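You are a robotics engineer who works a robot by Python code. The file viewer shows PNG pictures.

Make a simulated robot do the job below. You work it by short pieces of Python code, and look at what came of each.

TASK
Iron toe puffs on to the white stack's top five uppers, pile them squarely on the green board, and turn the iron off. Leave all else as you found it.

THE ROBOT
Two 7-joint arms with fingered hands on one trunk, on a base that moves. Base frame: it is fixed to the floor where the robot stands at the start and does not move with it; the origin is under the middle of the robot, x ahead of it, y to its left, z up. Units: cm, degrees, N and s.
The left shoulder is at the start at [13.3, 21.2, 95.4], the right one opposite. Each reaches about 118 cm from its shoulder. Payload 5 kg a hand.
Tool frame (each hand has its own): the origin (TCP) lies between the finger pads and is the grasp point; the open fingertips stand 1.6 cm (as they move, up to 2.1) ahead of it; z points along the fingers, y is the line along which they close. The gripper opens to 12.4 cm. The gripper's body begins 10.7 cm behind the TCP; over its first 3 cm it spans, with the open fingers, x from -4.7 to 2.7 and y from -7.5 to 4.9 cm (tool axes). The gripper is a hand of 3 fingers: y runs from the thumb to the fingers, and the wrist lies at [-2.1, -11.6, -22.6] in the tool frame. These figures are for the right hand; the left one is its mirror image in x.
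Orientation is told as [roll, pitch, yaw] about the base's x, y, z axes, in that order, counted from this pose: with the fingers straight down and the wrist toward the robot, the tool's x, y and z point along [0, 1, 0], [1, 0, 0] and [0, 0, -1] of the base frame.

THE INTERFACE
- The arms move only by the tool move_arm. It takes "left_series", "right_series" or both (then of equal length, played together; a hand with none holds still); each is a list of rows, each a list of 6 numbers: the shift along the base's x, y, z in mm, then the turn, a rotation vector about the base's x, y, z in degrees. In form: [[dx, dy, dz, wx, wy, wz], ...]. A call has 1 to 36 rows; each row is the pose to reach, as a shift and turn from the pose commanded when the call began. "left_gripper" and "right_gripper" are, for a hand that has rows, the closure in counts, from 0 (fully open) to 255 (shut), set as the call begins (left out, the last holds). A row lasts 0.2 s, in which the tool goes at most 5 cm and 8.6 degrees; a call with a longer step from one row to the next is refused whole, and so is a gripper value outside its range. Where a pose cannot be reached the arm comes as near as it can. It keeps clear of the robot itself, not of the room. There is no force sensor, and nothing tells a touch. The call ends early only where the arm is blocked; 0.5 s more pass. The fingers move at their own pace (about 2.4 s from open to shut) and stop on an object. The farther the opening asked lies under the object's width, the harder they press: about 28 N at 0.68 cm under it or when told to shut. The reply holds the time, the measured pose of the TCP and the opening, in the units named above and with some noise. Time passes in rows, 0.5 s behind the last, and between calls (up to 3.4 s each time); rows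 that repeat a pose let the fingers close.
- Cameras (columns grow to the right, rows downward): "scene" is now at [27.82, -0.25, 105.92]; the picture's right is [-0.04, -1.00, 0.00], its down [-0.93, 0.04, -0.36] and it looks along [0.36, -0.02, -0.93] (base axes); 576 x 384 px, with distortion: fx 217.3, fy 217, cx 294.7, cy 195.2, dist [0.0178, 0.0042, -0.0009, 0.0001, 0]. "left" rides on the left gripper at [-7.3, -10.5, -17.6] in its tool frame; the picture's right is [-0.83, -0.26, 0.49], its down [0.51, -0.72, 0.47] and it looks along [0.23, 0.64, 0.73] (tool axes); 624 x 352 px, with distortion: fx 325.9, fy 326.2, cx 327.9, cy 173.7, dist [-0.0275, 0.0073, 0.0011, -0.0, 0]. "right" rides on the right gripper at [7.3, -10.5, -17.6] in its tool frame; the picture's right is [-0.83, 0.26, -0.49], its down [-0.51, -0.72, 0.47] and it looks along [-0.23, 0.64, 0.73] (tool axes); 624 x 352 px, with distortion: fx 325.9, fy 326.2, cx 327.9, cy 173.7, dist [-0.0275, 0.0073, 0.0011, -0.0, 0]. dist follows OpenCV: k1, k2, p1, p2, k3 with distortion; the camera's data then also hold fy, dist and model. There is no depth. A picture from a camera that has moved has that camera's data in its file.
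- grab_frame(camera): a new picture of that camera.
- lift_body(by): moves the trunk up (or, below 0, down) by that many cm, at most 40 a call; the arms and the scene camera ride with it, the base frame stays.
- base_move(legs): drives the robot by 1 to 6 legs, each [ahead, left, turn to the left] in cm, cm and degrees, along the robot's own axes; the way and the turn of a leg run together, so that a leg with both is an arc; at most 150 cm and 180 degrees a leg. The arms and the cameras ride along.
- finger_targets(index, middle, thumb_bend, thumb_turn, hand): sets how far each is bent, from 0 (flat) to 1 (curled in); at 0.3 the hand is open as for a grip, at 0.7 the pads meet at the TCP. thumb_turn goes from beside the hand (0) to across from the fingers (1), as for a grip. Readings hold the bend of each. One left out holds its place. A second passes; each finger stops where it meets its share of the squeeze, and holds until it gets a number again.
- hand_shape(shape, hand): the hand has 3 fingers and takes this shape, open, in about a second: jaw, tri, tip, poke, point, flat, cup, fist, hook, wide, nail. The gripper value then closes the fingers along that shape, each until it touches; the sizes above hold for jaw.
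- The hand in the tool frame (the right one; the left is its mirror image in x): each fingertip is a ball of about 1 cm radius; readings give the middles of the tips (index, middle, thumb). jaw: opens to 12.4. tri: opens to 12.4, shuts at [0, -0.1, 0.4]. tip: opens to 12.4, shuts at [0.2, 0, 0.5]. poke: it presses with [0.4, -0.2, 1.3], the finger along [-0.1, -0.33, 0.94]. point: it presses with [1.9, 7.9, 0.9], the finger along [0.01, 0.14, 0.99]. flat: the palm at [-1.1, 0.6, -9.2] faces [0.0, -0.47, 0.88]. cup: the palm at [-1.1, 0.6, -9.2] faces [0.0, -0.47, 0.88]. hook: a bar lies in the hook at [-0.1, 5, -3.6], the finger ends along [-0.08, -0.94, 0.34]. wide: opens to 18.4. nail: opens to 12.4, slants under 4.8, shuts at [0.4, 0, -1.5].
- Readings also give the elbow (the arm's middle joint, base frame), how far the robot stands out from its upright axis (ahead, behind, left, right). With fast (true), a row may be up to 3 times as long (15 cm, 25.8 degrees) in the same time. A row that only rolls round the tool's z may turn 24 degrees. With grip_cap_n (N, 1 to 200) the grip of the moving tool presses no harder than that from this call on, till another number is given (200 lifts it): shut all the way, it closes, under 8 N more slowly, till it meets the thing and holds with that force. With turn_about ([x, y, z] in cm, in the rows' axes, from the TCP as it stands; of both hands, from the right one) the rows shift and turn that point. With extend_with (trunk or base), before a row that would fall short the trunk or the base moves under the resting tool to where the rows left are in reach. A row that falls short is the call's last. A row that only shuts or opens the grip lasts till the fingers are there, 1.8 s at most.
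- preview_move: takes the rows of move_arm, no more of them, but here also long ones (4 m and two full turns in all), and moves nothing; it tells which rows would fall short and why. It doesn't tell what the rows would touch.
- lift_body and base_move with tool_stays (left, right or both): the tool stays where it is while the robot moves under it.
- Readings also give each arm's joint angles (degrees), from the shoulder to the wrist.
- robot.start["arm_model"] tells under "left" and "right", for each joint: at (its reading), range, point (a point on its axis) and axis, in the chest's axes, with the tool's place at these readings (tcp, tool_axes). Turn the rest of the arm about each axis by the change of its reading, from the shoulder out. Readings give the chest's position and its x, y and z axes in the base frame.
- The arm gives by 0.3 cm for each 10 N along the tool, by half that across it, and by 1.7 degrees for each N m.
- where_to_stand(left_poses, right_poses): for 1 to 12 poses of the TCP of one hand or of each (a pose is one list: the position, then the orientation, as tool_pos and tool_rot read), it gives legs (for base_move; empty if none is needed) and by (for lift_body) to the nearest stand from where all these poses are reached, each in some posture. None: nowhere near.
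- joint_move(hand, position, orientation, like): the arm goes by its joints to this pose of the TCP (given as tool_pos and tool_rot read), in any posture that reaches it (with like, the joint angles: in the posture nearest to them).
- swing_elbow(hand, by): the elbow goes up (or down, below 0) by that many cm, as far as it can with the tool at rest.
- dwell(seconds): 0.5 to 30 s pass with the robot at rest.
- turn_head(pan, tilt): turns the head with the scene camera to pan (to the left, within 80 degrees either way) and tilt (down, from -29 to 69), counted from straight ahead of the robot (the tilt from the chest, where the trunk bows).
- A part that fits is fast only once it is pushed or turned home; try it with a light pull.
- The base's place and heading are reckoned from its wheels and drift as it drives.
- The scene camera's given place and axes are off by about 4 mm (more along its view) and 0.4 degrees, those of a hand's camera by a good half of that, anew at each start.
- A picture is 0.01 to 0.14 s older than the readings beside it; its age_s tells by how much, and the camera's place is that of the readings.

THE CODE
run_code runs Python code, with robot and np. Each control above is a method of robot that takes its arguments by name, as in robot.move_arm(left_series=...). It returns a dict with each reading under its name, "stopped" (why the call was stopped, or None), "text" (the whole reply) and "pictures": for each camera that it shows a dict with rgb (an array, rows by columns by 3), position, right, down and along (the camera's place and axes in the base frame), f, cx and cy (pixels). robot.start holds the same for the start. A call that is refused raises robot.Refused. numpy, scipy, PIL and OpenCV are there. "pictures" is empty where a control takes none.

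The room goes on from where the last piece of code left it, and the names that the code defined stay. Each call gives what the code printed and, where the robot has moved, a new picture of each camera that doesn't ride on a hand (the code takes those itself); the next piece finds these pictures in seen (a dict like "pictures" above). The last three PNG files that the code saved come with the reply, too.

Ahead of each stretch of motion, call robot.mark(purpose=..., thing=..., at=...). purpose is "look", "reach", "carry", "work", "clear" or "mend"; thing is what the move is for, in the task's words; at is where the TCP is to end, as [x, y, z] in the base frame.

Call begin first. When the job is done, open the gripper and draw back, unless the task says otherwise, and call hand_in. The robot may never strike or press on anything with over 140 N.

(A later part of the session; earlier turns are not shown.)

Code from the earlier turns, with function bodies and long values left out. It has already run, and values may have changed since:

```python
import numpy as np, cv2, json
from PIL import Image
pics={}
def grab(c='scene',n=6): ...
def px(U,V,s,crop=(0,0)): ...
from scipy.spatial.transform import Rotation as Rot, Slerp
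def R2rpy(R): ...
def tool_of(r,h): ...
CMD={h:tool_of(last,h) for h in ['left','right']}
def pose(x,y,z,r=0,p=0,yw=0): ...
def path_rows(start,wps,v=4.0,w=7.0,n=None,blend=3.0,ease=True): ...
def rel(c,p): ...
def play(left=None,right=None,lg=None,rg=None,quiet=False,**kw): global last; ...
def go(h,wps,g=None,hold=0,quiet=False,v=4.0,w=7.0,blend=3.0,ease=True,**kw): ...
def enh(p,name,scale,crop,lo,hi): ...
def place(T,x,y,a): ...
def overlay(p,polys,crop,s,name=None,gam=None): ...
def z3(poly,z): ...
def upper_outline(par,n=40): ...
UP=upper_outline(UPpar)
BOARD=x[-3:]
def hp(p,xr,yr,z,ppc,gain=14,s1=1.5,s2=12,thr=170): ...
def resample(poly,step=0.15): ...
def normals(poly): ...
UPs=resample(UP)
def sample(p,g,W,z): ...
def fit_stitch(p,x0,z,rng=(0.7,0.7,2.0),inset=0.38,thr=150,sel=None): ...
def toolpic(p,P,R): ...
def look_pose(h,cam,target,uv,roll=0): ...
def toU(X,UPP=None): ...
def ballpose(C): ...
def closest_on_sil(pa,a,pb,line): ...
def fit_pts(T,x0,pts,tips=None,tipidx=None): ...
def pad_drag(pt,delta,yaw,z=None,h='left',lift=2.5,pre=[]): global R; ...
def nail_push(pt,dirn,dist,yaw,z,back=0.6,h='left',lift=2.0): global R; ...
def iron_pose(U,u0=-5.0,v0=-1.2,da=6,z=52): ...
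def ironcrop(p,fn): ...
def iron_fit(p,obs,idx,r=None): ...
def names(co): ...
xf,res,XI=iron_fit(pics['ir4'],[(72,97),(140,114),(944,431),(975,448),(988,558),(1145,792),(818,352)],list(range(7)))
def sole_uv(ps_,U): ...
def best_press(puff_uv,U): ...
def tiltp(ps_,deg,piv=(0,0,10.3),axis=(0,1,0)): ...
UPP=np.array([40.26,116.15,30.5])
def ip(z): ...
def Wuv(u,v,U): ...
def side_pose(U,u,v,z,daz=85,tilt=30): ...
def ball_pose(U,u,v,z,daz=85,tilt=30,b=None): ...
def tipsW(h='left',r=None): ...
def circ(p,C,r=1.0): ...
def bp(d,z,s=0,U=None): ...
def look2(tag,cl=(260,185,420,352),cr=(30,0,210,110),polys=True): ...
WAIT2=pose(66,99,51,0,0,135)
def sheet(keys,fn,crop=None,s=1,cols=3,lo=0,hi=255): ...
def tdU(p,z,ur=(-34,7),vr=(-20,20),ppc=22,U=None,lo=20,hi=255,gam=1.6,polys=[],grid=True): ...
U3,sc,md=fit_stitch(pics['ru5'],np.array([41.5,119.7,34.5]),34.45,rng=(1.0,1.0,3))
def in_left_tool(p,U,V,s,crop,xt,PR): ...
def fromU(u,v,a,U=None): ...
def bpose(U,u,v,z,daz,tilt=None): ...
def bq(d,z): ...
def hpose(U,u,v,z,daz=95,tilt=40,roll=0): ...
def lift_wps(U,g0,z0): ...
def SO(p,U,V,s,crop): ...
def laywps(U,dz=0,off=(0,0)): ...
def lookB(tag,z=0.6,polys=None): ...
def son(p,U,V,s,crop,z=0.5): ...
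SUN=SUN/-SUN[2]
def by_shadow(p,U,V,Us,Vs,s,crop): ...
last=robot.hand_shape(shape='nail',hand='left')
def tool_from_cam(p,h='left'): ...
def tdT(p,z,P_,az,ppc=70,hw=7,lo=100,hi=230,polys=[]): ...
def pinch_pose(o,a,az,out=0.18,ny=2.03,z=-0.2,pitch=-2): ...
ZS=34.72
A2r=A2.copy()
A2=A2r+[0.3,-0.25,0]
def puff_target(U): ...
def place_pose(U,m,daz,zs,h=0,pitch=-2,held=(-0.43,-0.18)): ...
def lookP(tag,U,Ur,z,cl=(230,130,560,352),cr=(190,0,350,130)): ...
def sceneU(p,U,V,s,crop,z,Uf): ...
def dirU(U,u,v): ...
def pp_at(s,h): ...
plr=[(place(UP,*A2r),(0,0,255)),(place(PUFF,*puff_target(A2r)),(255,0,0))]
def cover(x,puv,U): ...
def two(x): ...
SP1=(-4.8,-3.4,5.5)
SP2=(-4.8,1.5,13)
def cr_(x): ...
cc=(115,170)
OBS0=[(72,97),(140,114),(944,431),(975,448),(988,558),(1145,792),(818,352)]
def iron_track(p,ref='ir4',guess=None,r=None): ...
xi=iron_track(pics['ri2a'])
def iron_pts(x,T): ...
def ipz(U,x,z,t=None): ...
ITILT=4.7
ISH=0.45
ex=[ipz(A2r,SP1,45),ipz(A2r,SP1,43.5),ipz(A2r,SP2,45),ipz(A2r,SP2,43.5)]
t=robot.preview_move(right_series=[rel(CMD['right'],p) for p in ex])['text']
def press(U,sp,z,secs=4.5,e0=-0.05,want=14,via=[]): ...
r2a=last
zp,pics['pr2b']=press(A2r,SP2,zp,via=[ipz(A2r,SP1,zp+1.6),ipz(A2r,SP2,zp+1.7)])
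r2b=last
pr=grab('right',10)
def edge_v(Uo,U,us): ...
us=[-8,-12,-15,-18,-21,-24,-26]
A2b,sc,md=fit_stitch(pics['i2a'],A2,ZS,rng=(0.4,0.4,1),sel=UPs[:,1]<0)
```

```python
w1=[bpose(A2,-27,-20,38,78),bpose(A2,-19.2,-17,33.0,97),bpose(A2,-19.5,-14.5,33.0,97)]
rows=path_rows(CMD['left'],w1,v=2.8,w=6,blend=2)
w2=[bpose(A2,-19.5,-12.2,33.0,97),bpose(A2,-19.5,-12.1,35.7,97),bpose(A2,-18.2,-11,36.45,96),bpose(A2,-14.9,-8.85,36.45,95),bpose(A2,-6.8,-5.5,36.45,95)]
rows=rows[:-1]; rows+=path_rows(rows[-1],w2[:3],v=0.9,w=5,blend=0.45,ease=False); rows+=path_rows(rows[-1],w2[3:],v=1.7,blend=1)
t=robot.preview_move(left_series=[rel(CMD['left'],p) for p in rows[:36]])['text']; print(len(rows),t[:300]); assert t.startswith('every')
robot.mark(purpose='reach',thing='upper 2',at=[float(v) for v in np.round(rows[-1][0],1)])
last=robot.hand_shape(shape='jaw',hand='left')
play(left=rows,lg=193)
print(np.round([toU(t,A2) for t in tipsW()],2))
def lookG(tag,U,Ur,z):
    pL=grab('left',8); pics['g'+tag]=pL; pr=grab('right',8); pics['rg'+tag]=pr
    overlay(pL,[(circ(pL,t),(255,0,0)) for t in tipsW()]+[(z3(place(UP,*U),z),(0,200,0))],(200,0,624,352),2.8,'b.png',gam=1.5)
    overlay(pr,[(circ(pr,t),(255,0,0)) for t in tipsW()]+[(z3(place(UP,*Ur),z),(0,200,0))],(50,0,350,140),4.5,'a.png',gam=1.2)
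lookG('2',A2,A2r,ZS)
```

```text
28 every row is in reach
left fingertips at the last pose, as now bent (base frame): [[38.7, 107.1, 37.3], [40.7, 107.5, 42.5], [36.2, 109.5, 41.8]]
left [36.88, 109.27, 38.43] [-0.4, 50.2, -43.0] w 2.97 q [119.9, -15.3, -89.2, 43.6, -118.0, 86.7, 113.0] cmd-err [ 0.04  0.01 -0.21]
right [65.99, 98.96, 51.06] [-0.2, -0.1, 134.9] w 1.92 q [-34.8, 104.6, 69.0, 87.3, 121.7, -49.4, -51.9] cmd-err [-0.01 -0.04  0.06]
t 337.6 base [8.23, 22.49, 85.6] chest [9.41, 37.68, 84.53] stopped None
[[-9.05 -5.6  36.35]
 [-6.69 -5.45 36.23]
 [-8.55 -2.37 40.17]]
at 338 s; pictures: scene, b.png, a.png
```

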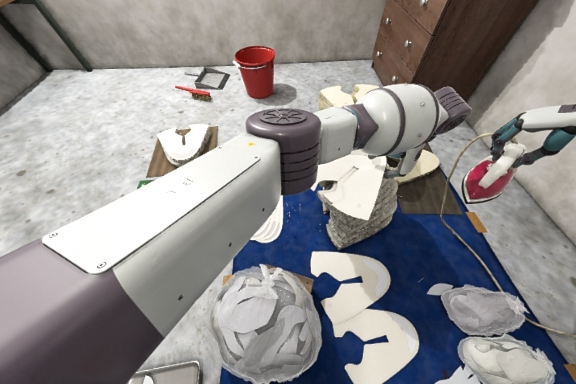

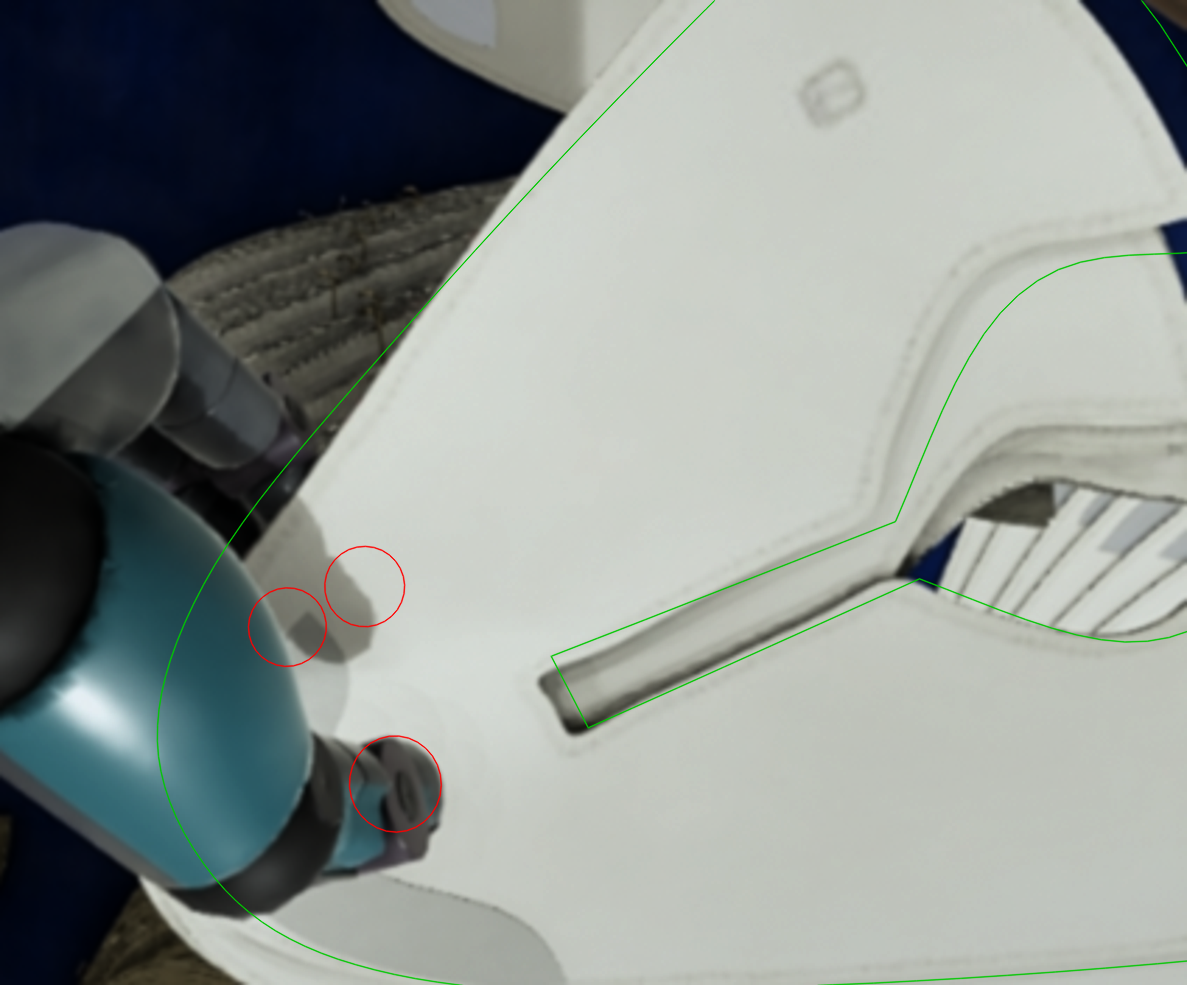

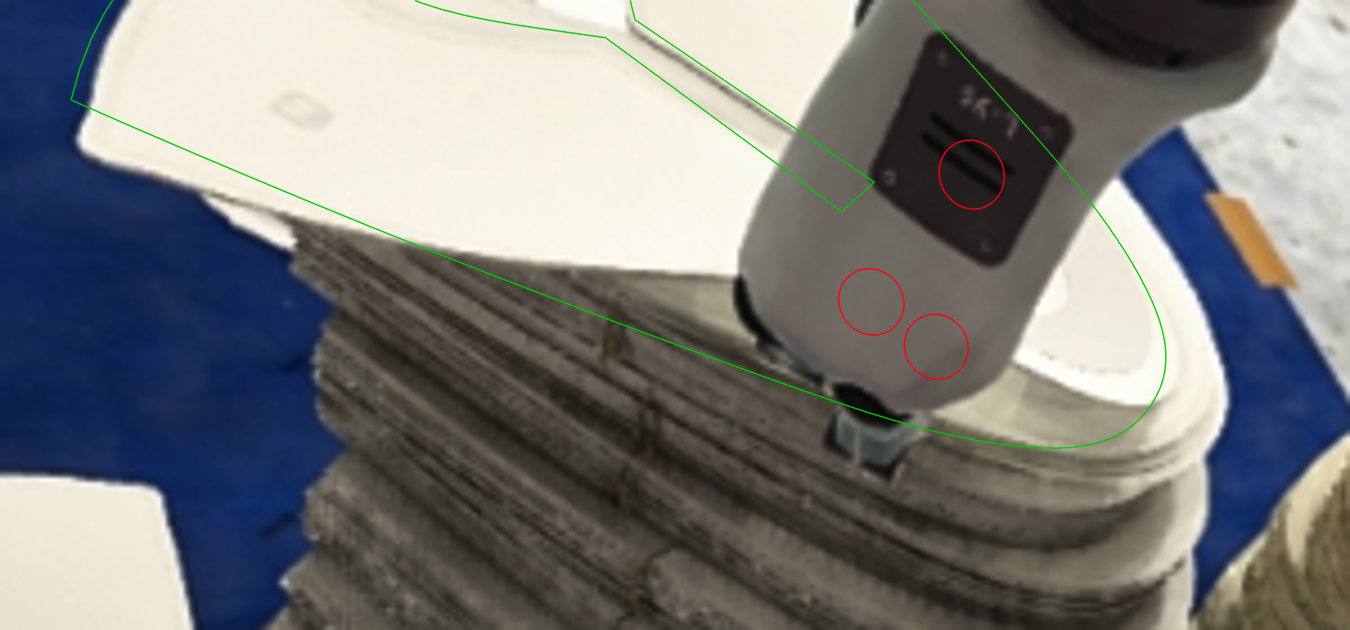

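```python
g0=toU(CMD['left'][0],A2); print(np.round(g0,2))
def midw(): return [(np.array([0,108,64.]),hpose(BOARD,0,0,0,116,32,33)[1]),(np.array([-32,114,51.]),hpose(BOARD,0,0,0,104,32,33)[1])]
PH=0.22
HANG=hpose(BOARD,-25.8,9.2,30.3+PH,100,32,33)
wps=lift_wps(A2,g0,ZS)+midw()+[hpose(BOARD,-24,8.5,37,100,32,33),HANG]
rows=path_rows(CMD['left'],wps,v=5,w=8,ease=False)
t=robot.preview_move(left_series=[rel(CMD['left'],p) for p in rows])['text']; print(len(rows),t[:300]); assert t.startswith('every')
robot.mark(purpose='reach',thing='upper 2',at=[float(v) for v in np.round(CMD['left'][0],1)])
go('left',[(CMD['left'][0]+[0,0,-0.5],CMD['left'][1])],g=255,hold=3,v=0.3,grip_cap_n=8)
print(last['left_fingertips'])
pL=grab('left',6); pics['c2']=pL; PIN2=tool_of(last,'left')
robot.mark(purpose='carry',thing='upper 2',at=[-44.7,109.8,3.9])
rows=path_rows(CMD['left'],wps[:-1],v=3.4,w=5,blend=4)[:-1]
rows+=path_rows(rows[-1],wps[-1:],v=1.6,w=4)
play(left=rows)
pics['h2']=grab('left',4); pics['sh2']=grab('scene',14); pics['rs3']=grab('right',12)
def two_(a,b,crop,s): return np.hstack([np.array(Image.fromarray(pics[k]['rgb']).crop(crop).resize((int((crop[2]-crop[0])*s),int((crop[3]-crop[1])*s)),Image.BICUBIC)) for k in (a,b)])
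Image.fromarray(np.vstack([two_('u16','c2',(250,0,624,352),2.2),two_('u17','h2',(250,0,624,352),2.2)])).save('b.png')
enh(pics['sh2'],'a.png',9,(95,150,225,260),30,230)
```

```text
[-8.41 -4.35 38.64]
27 every row is in reach
left fingertips at the last pose, as now bent (base frame): [[-62.2, 121.5, 28.0], [-60.3, 122.6, 29.1], [-64.8, 123.2, 32.0]]
left [36.79, 109.26, 38.01] [-0.2, 50.3, -43.0] w 0.0 q [119.7, -15.3, -89.4, 43.4, -118.2, 86.3, 112.9] cmd-err [-0.05  0.   -0.13]
right [66.01, 98.96, 51.05] [-0.2, -0.1, 134.9] w 1.92 q [-34.8, 104.6, 69.0, 87.3, 121.7, -49.4, -52.0] cmd-err [ 0.01 -0.04  0.05]
t 340.1 base [8.23, 22.49, 85.6] chest [9.43, 37.68, 84.53] stopped None
[[-0.97, 0.48, 0.49], [1.62, 0.45, 0.59], [-0.06, -1.26, 0.49]]
left [-63.02, 122.16, 30.39] [41.2, 45.6, -23.9] w 0.0 q [104.7, 52.3, -69.3, 28.9, -65.2, 50.2, 1.5] cmd-err [-0.01  0.06 -0.13]
right [66.01, 98.96, 51.04] [-0.2, -0.1, 134.9] w 1.92 q [-34.9, 104.7, 68.9, 87.3, 121.7, -49.3, -52.0] cmd-err [ 0.01 -0.04  0.04]
t 350.3 base [8.23, 22.49, 85.6] chest [9.53, 37.61, 84.62] stopped None
at 352 s; pictures: scene, b.png, a.png
```

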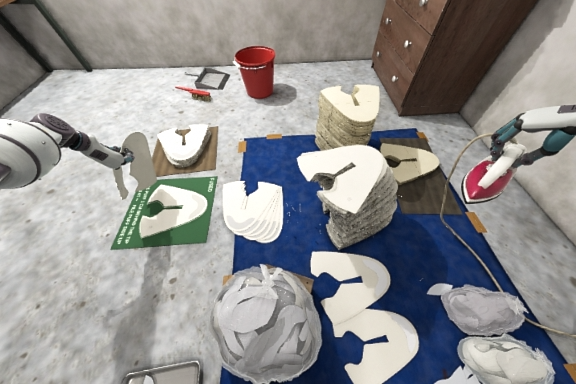

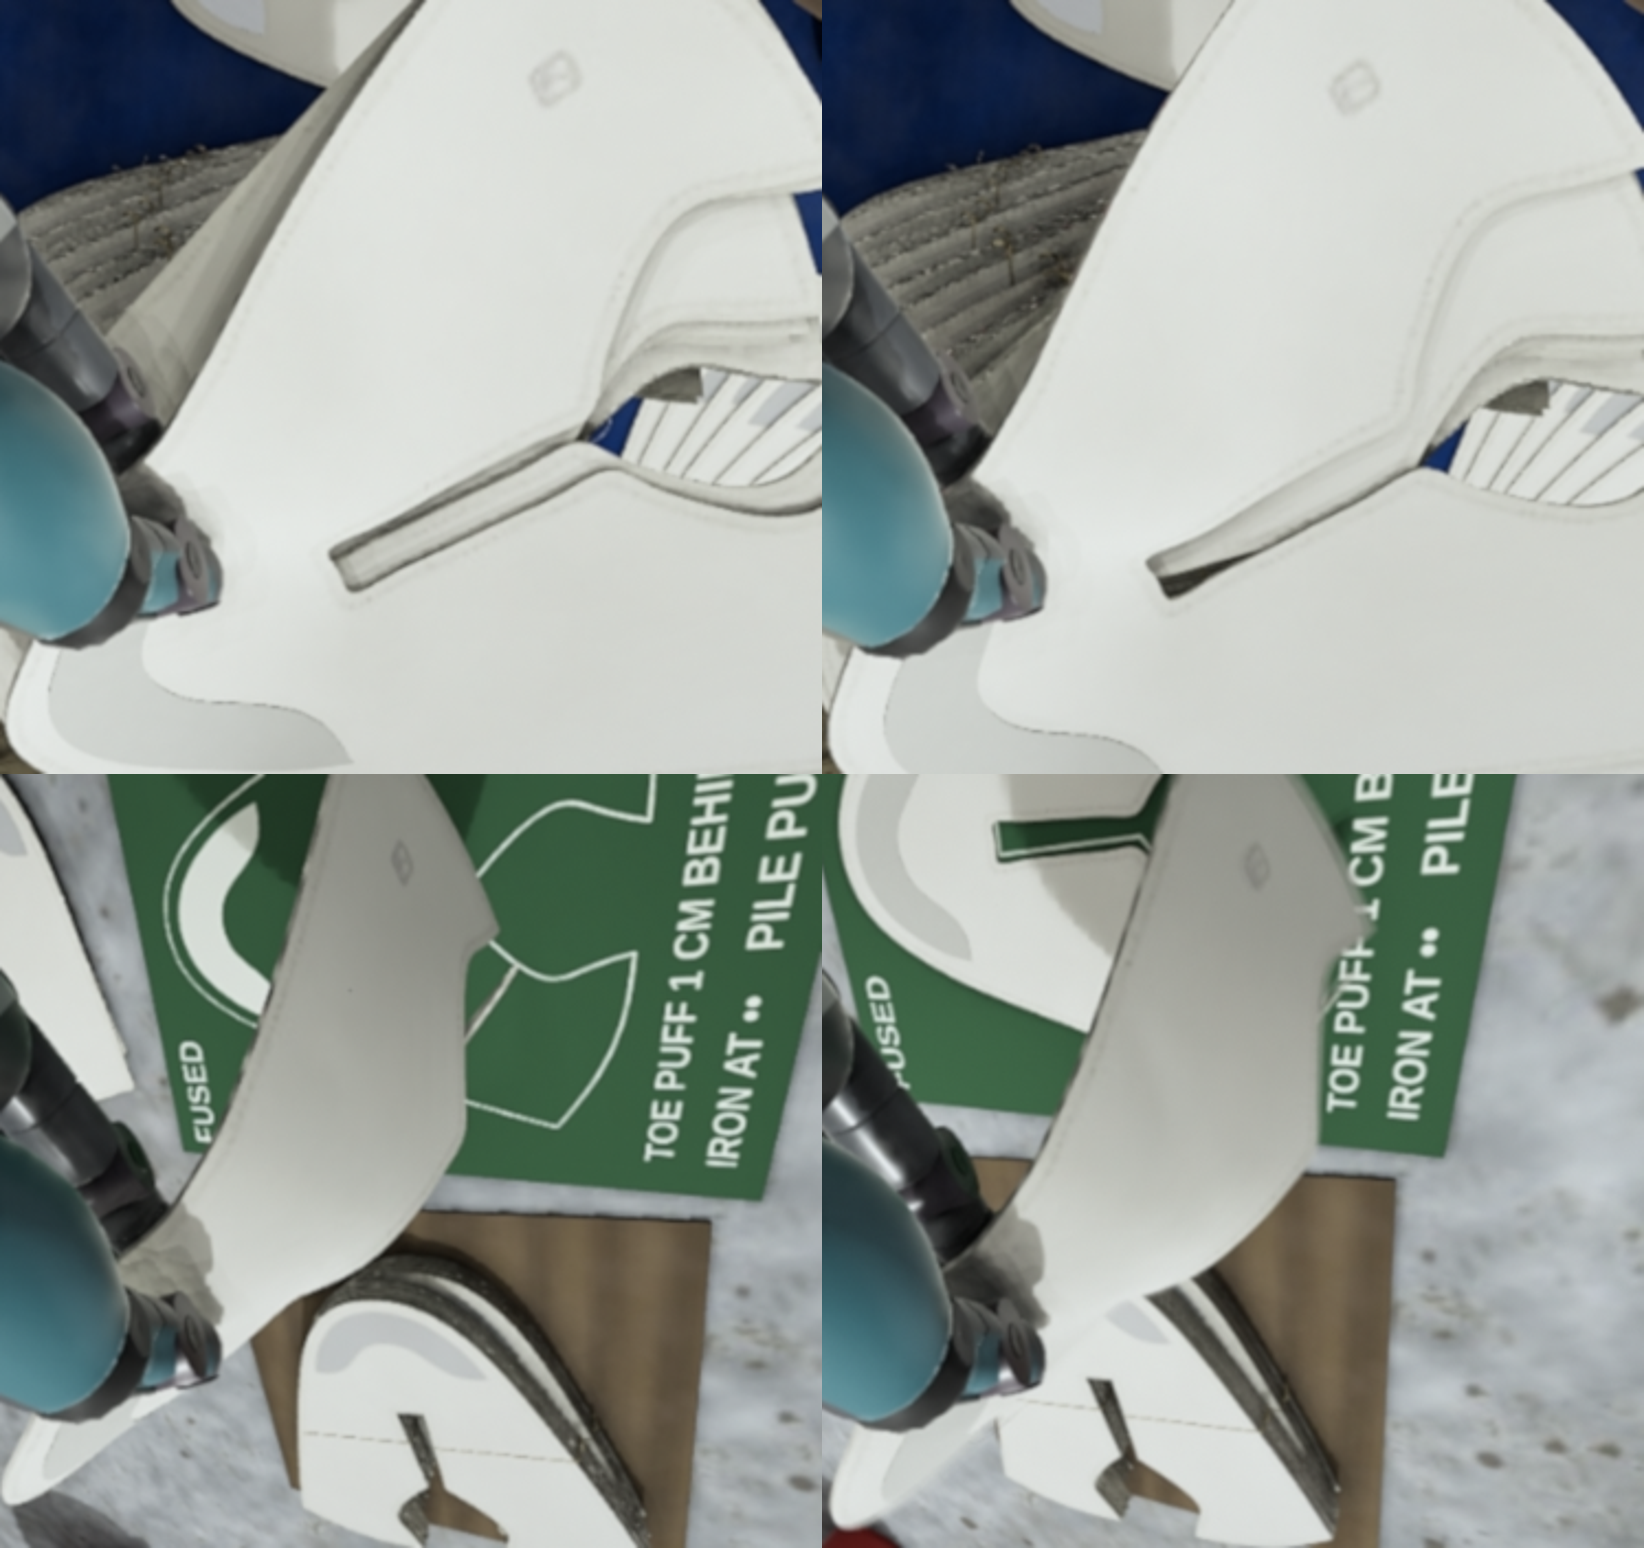

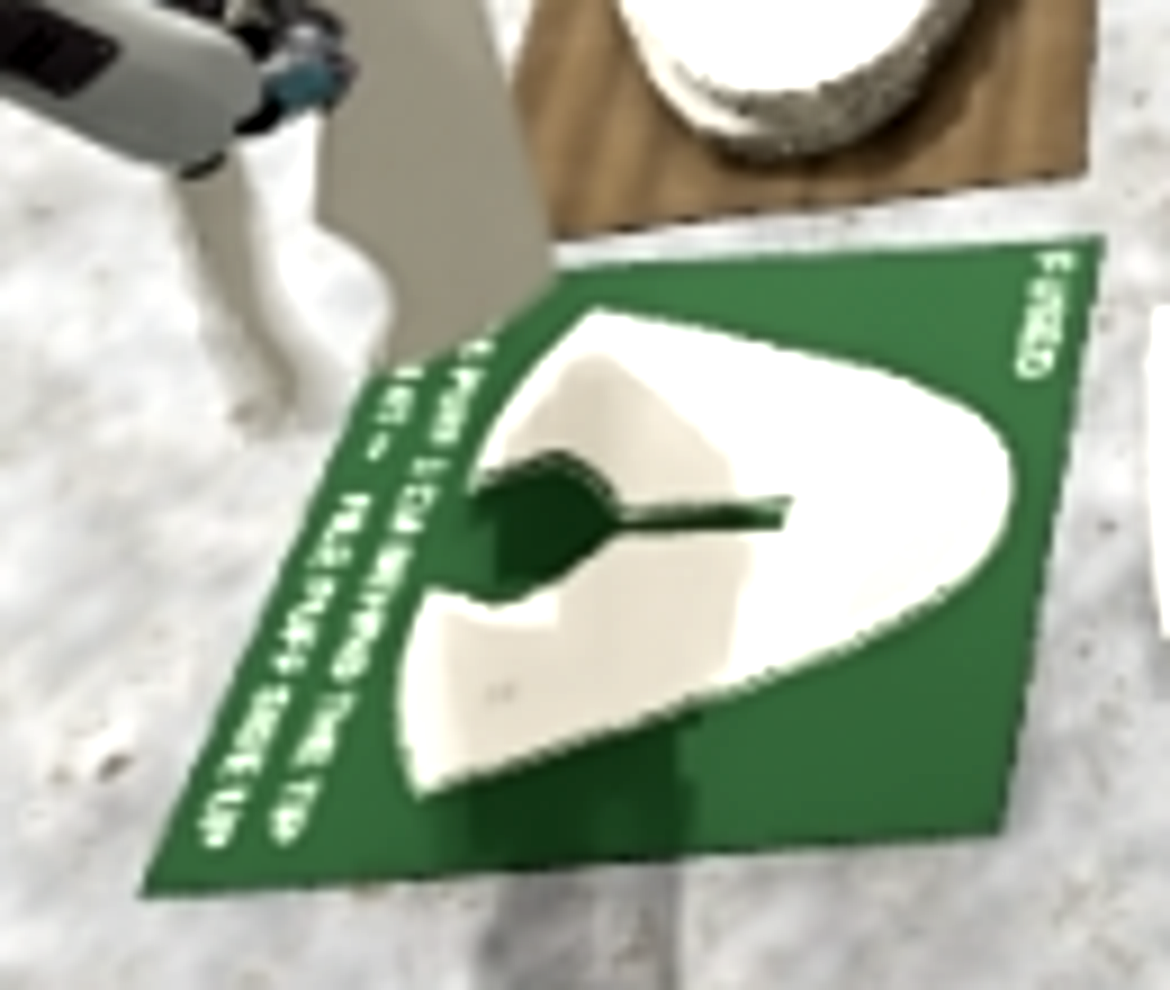

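```python
ps=grab('scene',14); pics['sh2']=ps; enh(ps,'a.png',12,(110,160,200,240),30,255)
X,e=by_shadow(ps,552,280,600,355,9,(95,150)); print('far outer',np.round(toU(X,BOARD),1),round(e,2), 'tcp',np.round(toU(tool_of(last,'left')[0],BOARD),1))
X,e=by_shadow(pics['su17'],438,120,532,297,9,(115,170)); print('first hang far outer',np.round(toU(X,BOARD),1),e)
print(np.round(toU(son(ps,598,310,9,(95,150),0.7),BOARD),1),SUN)
```

```text
far outer [-27.3  15.4   4.5] 0.37 tcp [-25.8   9.3  30.4]
first hang far outer [-19.6   9.5   9.1] 0.09467858735192503
[-26.8  16.1   0.7] [ 0.35 -0.7  -1.  ]
at 354 s; pictures: a.png
```

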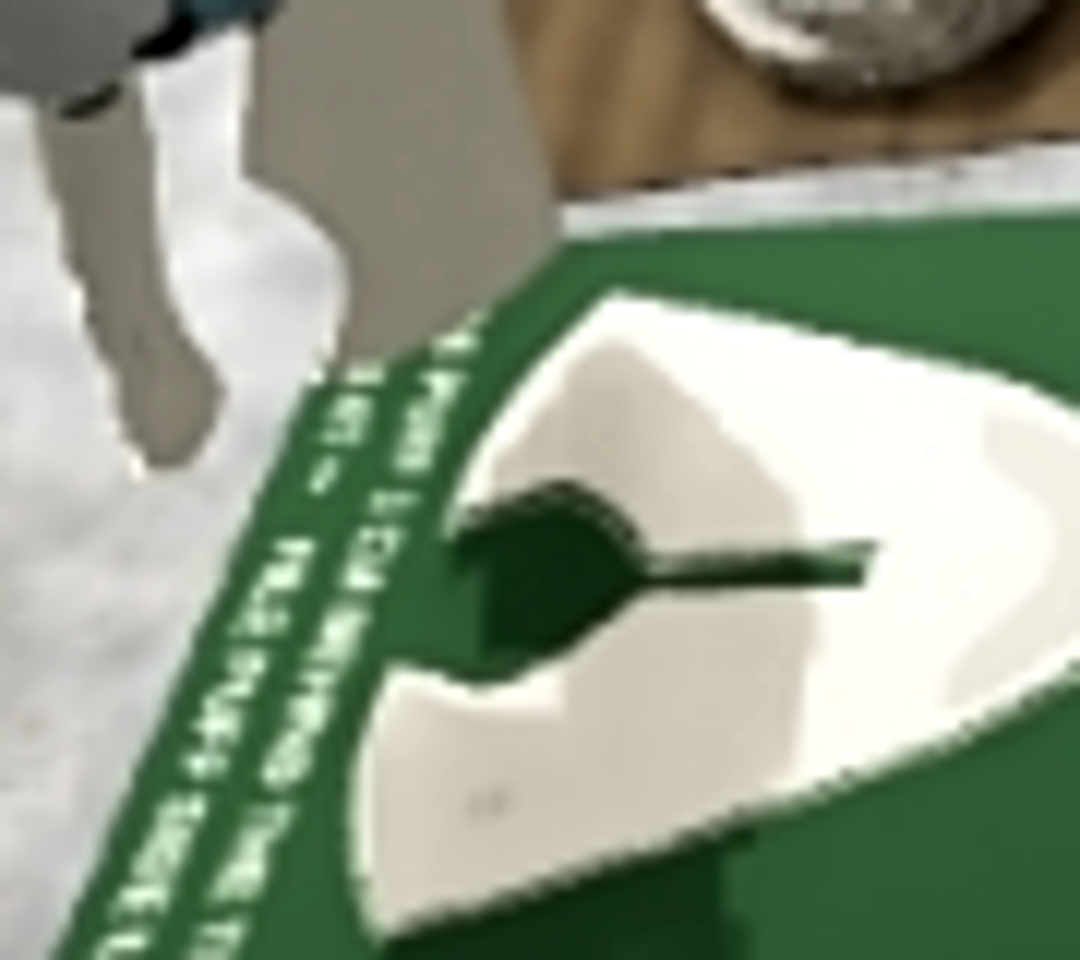

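```python
LAY2=[(-25.8,8.6,27.0,100,32,33),(-26.5,3.5,24.6,102,22,45),(-27.2,-1.5,21.8,102,13,54),(-21.8,-3.2,19.6,101,12,55),(-16.0,-4.0,16.4,98,14,50)]
LW=[hpose(BOARD,u,v,z+PH,a_,t_,r_) for u,v,z,a_,t_,r_ in LAY2]
rows=path_rows(CMD['left'],LW,v=1.6,w=3.5,blend=1.2)
t=robot.preview_move(left_series=[rel(CMD['left'],p) for p in rows])['text']; print(len(rows),t[:300]); assert t.startswith('every')
play(left=rows)
pL=grab('left',4); pics['l2a']=pL; ps=grab('scene',16); pics['sl2a']=ps
enh(ps,'a.png',12,(120,170,215,250),20,255); overlay(pL,[(z3(place(UP,*BOARD),0.7),(255,0,0))],(300,0,624,352),3,'b.png')
```

```text
20 every row is in reach
left fingertips at the last pose, as now bent (base frame): [[-52.4, 110.1, 15.4], [-50.9, 110.9, 17.3], [-53.2, 110.3, 17.2]]
left [-52.07, 109.79, 16.51] [72.0, 38.5, 1.9] w 0.0 q [61.6, 56.5, -39.4, 59.7, -30.6, 20.3, -29.5] cmd-err [ 0.02 -0.02 -0.11]
right [66.01, 98.96, 51.05] [-0.2, -0.1, 134.9] w 1.91 q [-34.8, 104.6, 69.0, 87.3, 121.7, -49.4, -52.0] cmd-err [ 0.01 -0.04  0.05]
t 358.6 base [8.23, 22.49, 85.6] chest [9.56, 37.69, 84.6] stopped None
at 359 s; pictures: scene, a.png, b.png
```

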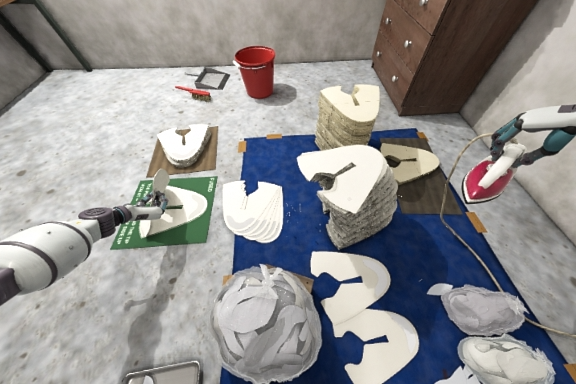

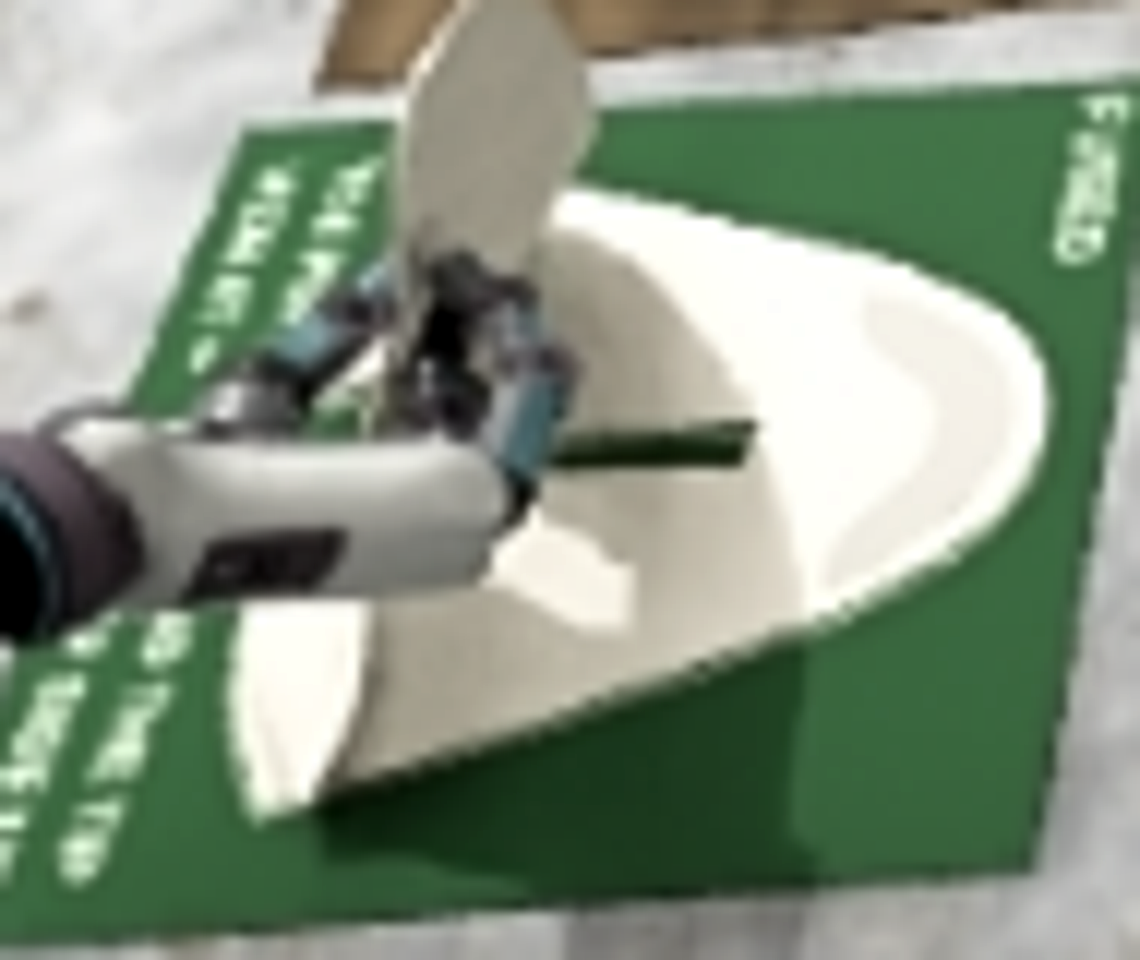

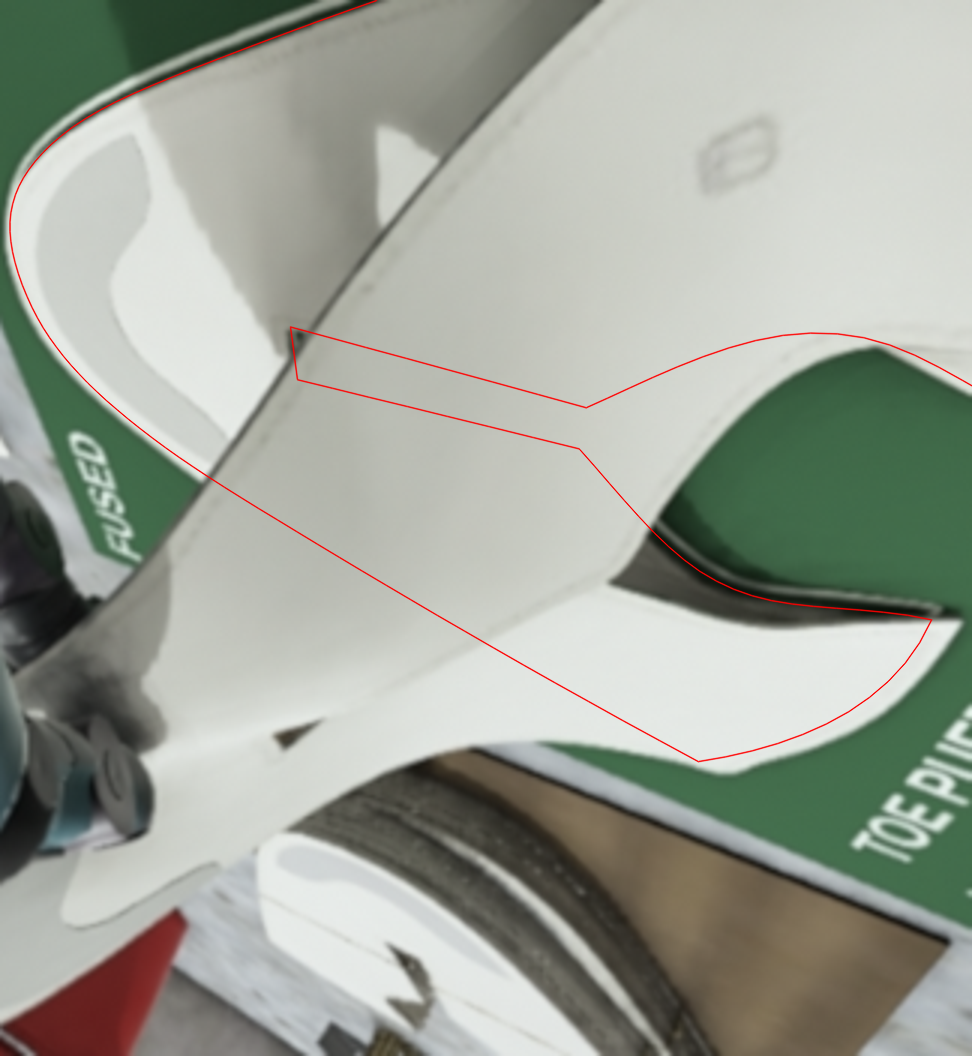

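```python
q=dict(ps); q['cx']=ps['cx']+2.5; q['cy']=ps['cy']+0.9
Image.fromarray(np.hstack([tdU(pL,0.85,ur=(-35,3),U=BOARD,polys=[(place(UP,*BOARD),(255,0,0))],gam=1.5,lo=60,hi=240),tdU(q,0.85,ur=(-35,3),U=BOARD,polys=[(place(UP,*BOARD),(255,0,0))],gam=2,lo=60,hi=255)])).save('a.png')
enh(pL,'b.png',5,(440,0,624,180),150,230)
```

```text
at 359 s; pictures: a.png, b.png
```

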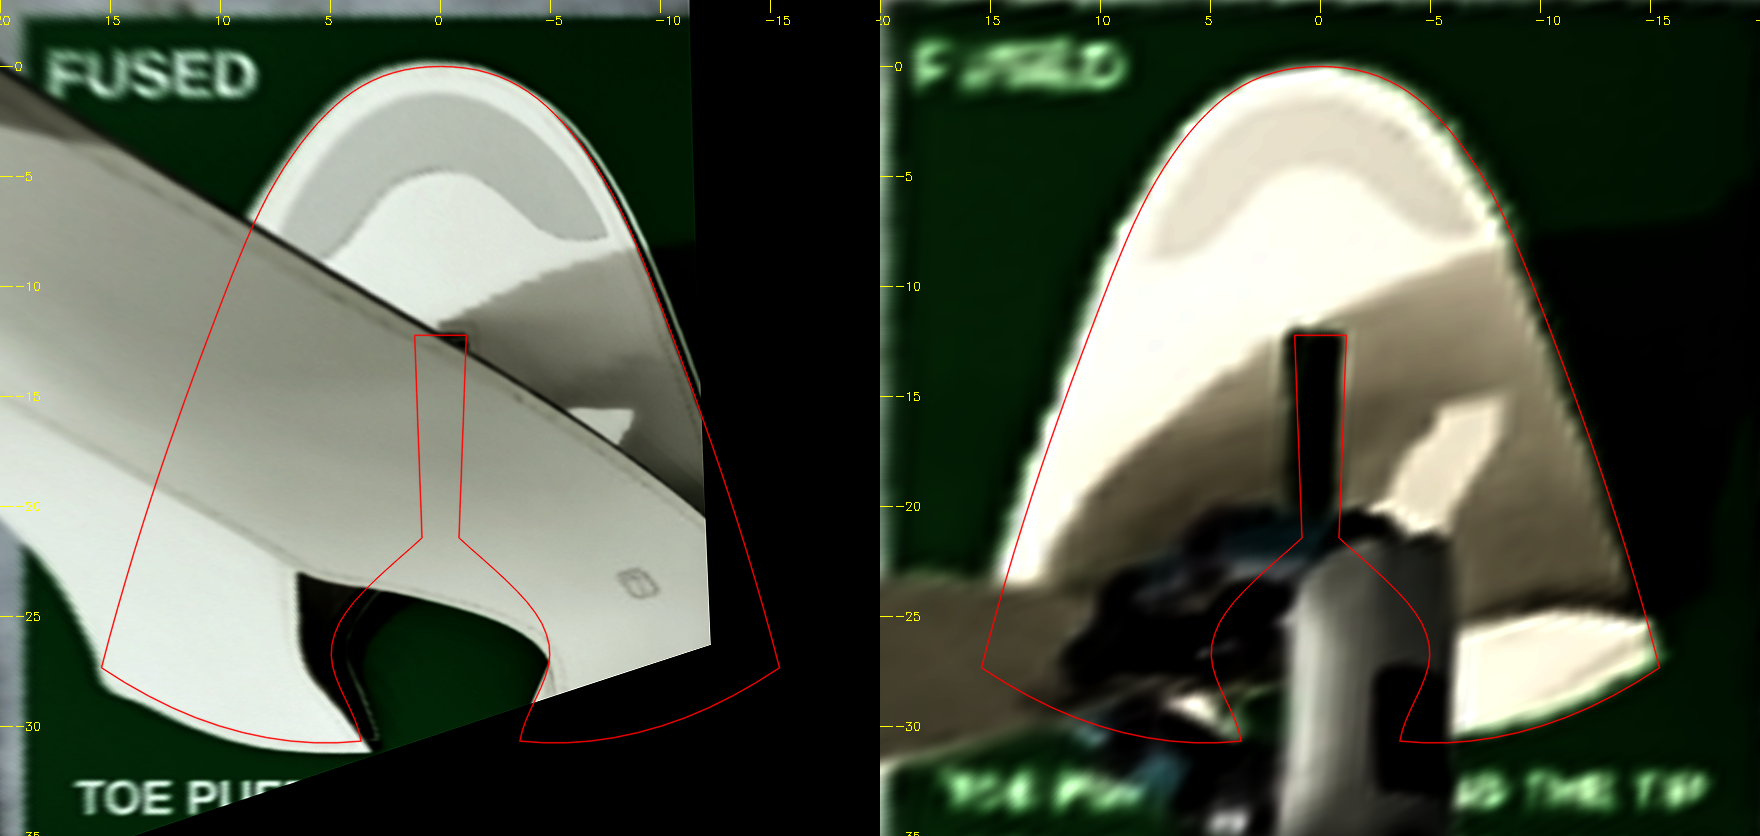

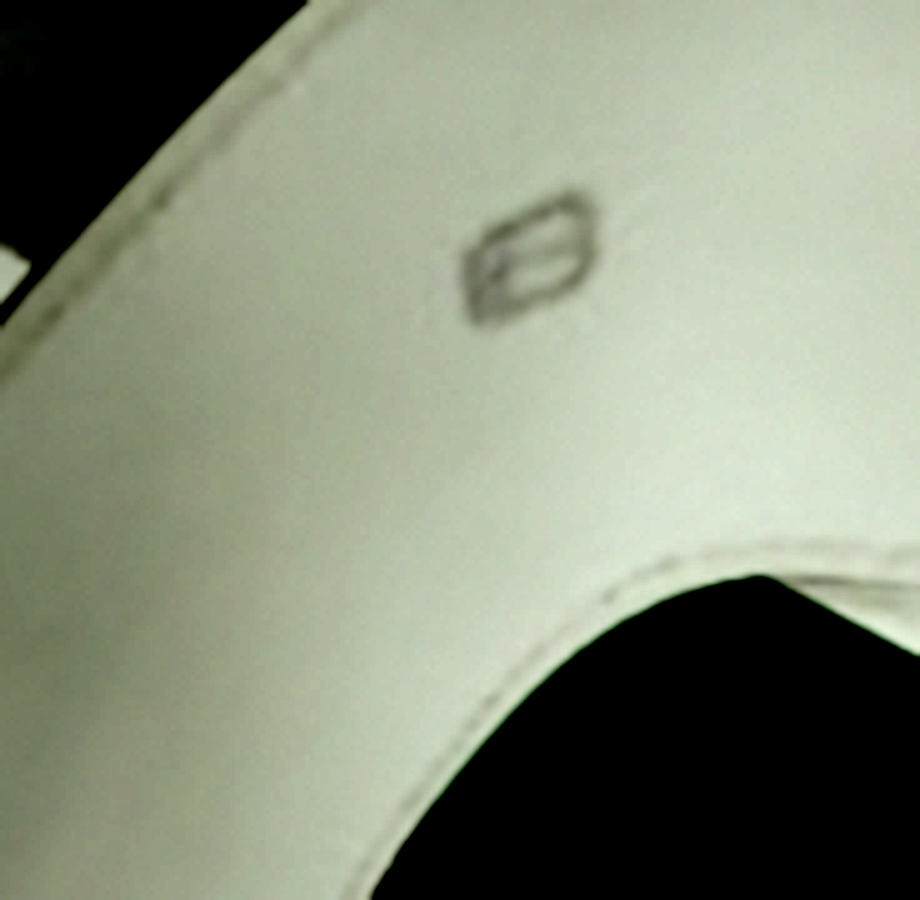

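```python
LAY3=[(-12.6,-4.3,14.3,96,17,45),(-10.3,-4.5,10.8,95,22,35),(-8.9,-4.6,6.8,94.5,31,17),(-8.7,-4.7,3.7,94.5,40,0)]
go('left',[hpose(BOARD,u,v,z+PH,a_,t_,r_) for u,v,z,a_,t_,r_ in LAY3],v=1.5,w=4,blend=1.0)
pL=grab('left',6); pics['l2b']=pL; ps=grab('scene',16); pics['sl2b']=ps
def showB(pL,ps,z):
    q=dict(ps); q['cx']=ps['cx']+2.5; q['cy']=ps['cy']+0.9; pb=[(place(UP,*BOARD),(255,0,0))]
    Image.fromarray(np.hstack([tdU(pL,z,ur=(-35,3),U=BOARD,polys=pb,gam=1.8,lo=60,hi=240),tdU(q,z,ur=(-35,3),U=BOARD,polys=pb,gam=2,lo=60,hi=255)])).save('a.png')
showB(pL,ps,0.9); overlay(pL,[],(200,0,624,352),2.8,'b.png',gam=1.8)
```

```text
left [-44.66, 109.84, 3.76] [0.2, 49.8, -80.1] w 0.0 q [107.6, 42.7, -125.3, 47.6, -70.7, 22.3, 19.0] cmd-err [ 0.1   0.08 -0.16]
right [66.01, 98.96, 51.04] [-0.2, -0.1, 134.9] w 1.91 q [-34.7, 104.6, 69.0, 87.4, 121.7, -49.4, -51.9] cmd-err [ 0.01 -0.04  0.04]
t 363.2 base [8.23, 22.49, 85.6] chest [9.53, 37.73, 84.48] stopped None
at 363 s; pictures: scene, a.png, b.png
```

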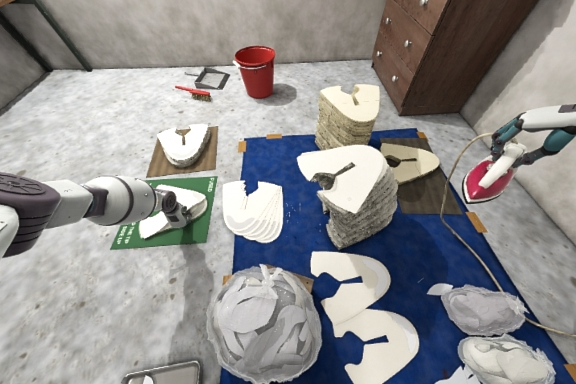

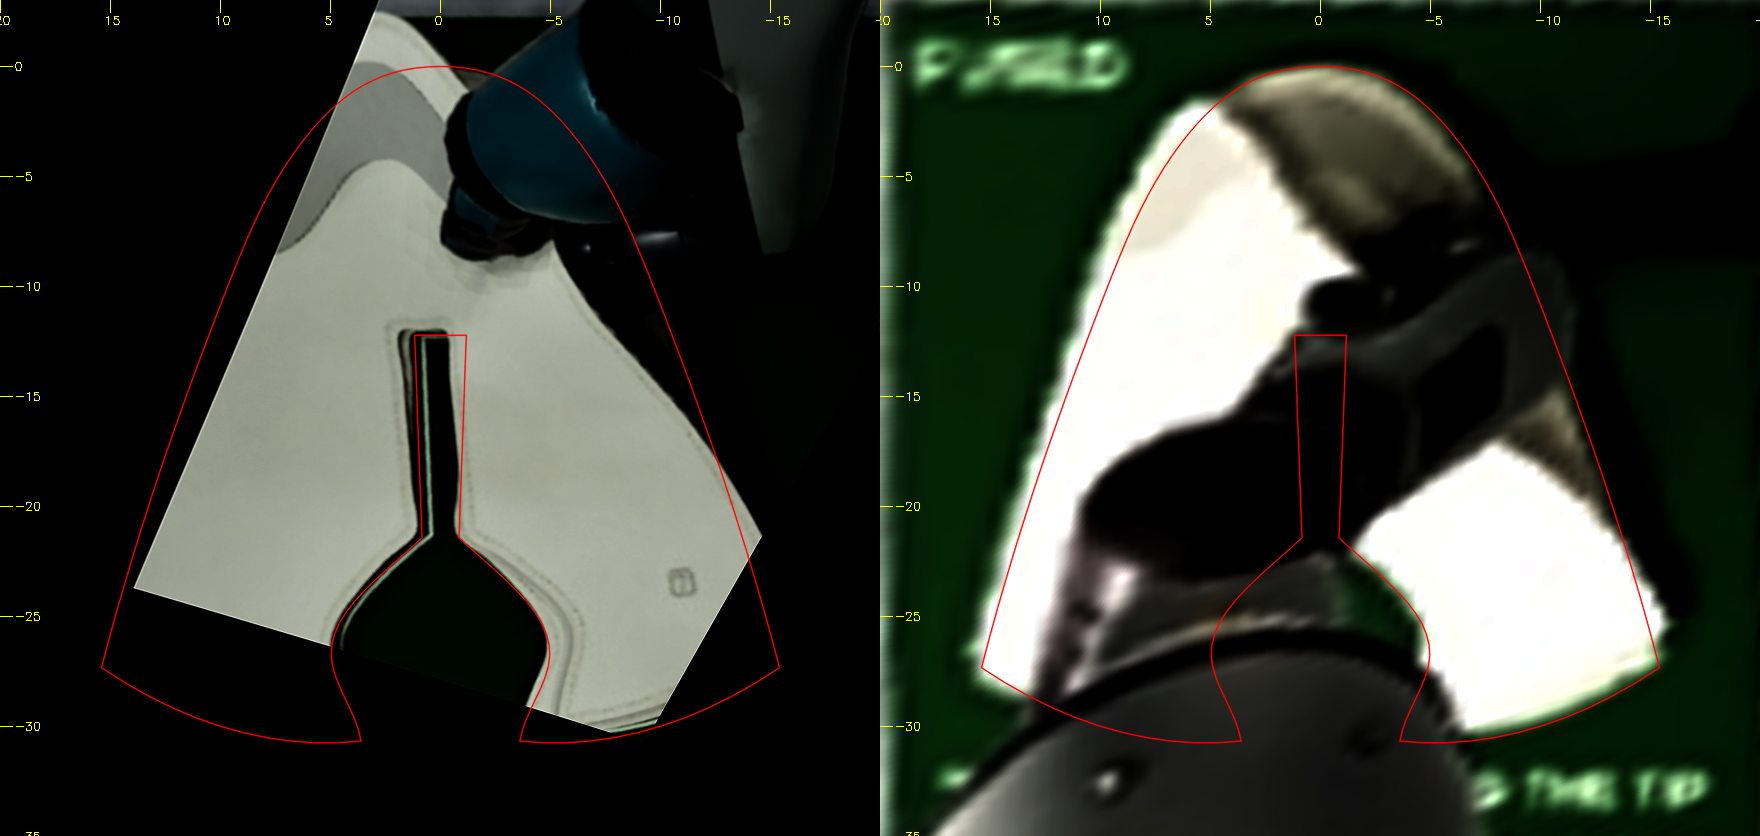

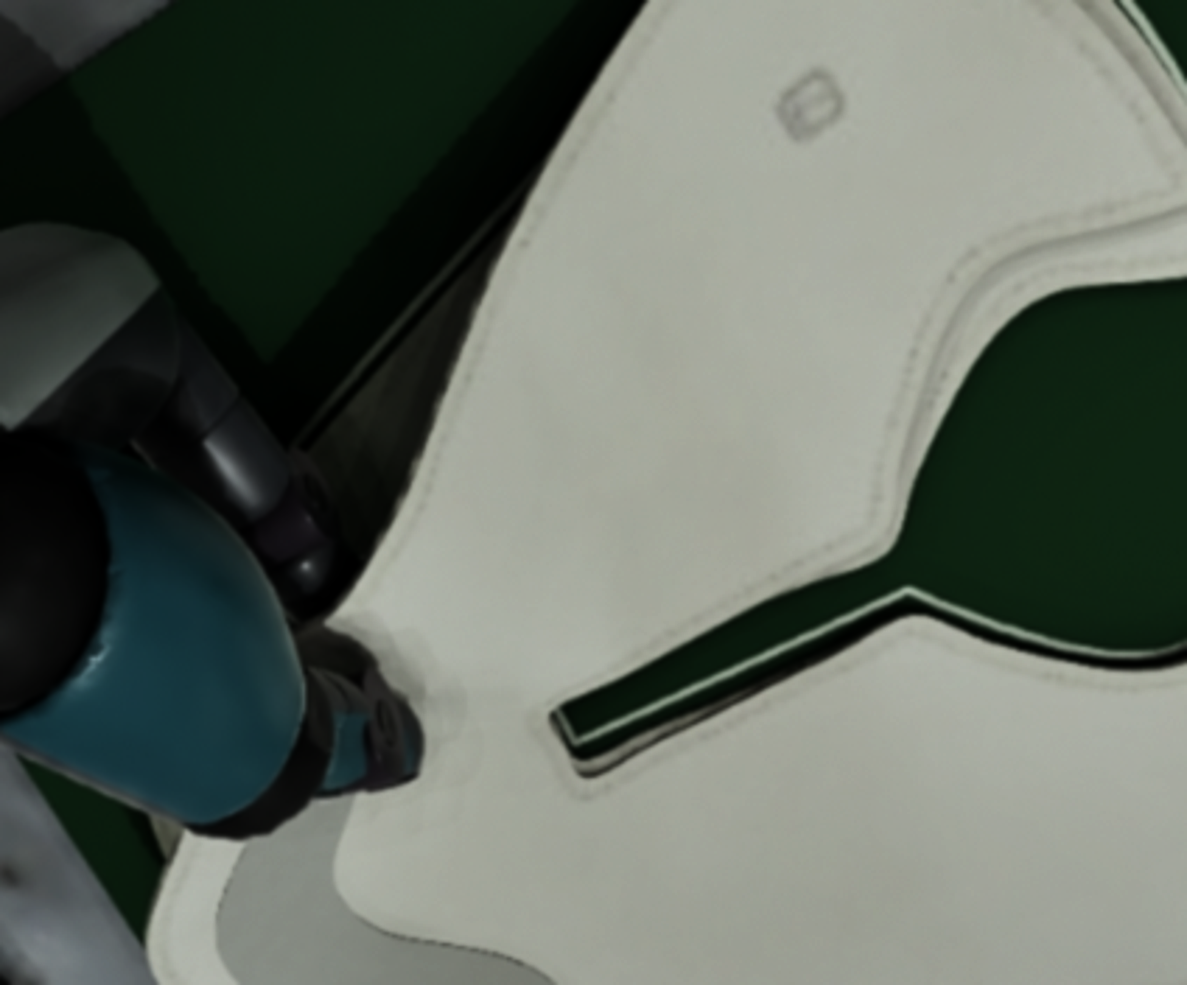

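```python
pb=[(place(UP,*BOARD),(255,0,0))]
Image.fromarray(np.hstack([tdU(pics['b4'],0.7,ur=(-35,3),U=BOARD,polys=pb,gam=1.5,lo=40,hi=230),tdU(pics['b5'],0.7,ur=(-35,3),U=BOARD,polys=pb,gam=1.5,lo=40,hi=230)])).save('a.png')
```

```text
at 363 s; pictures: a.png
```

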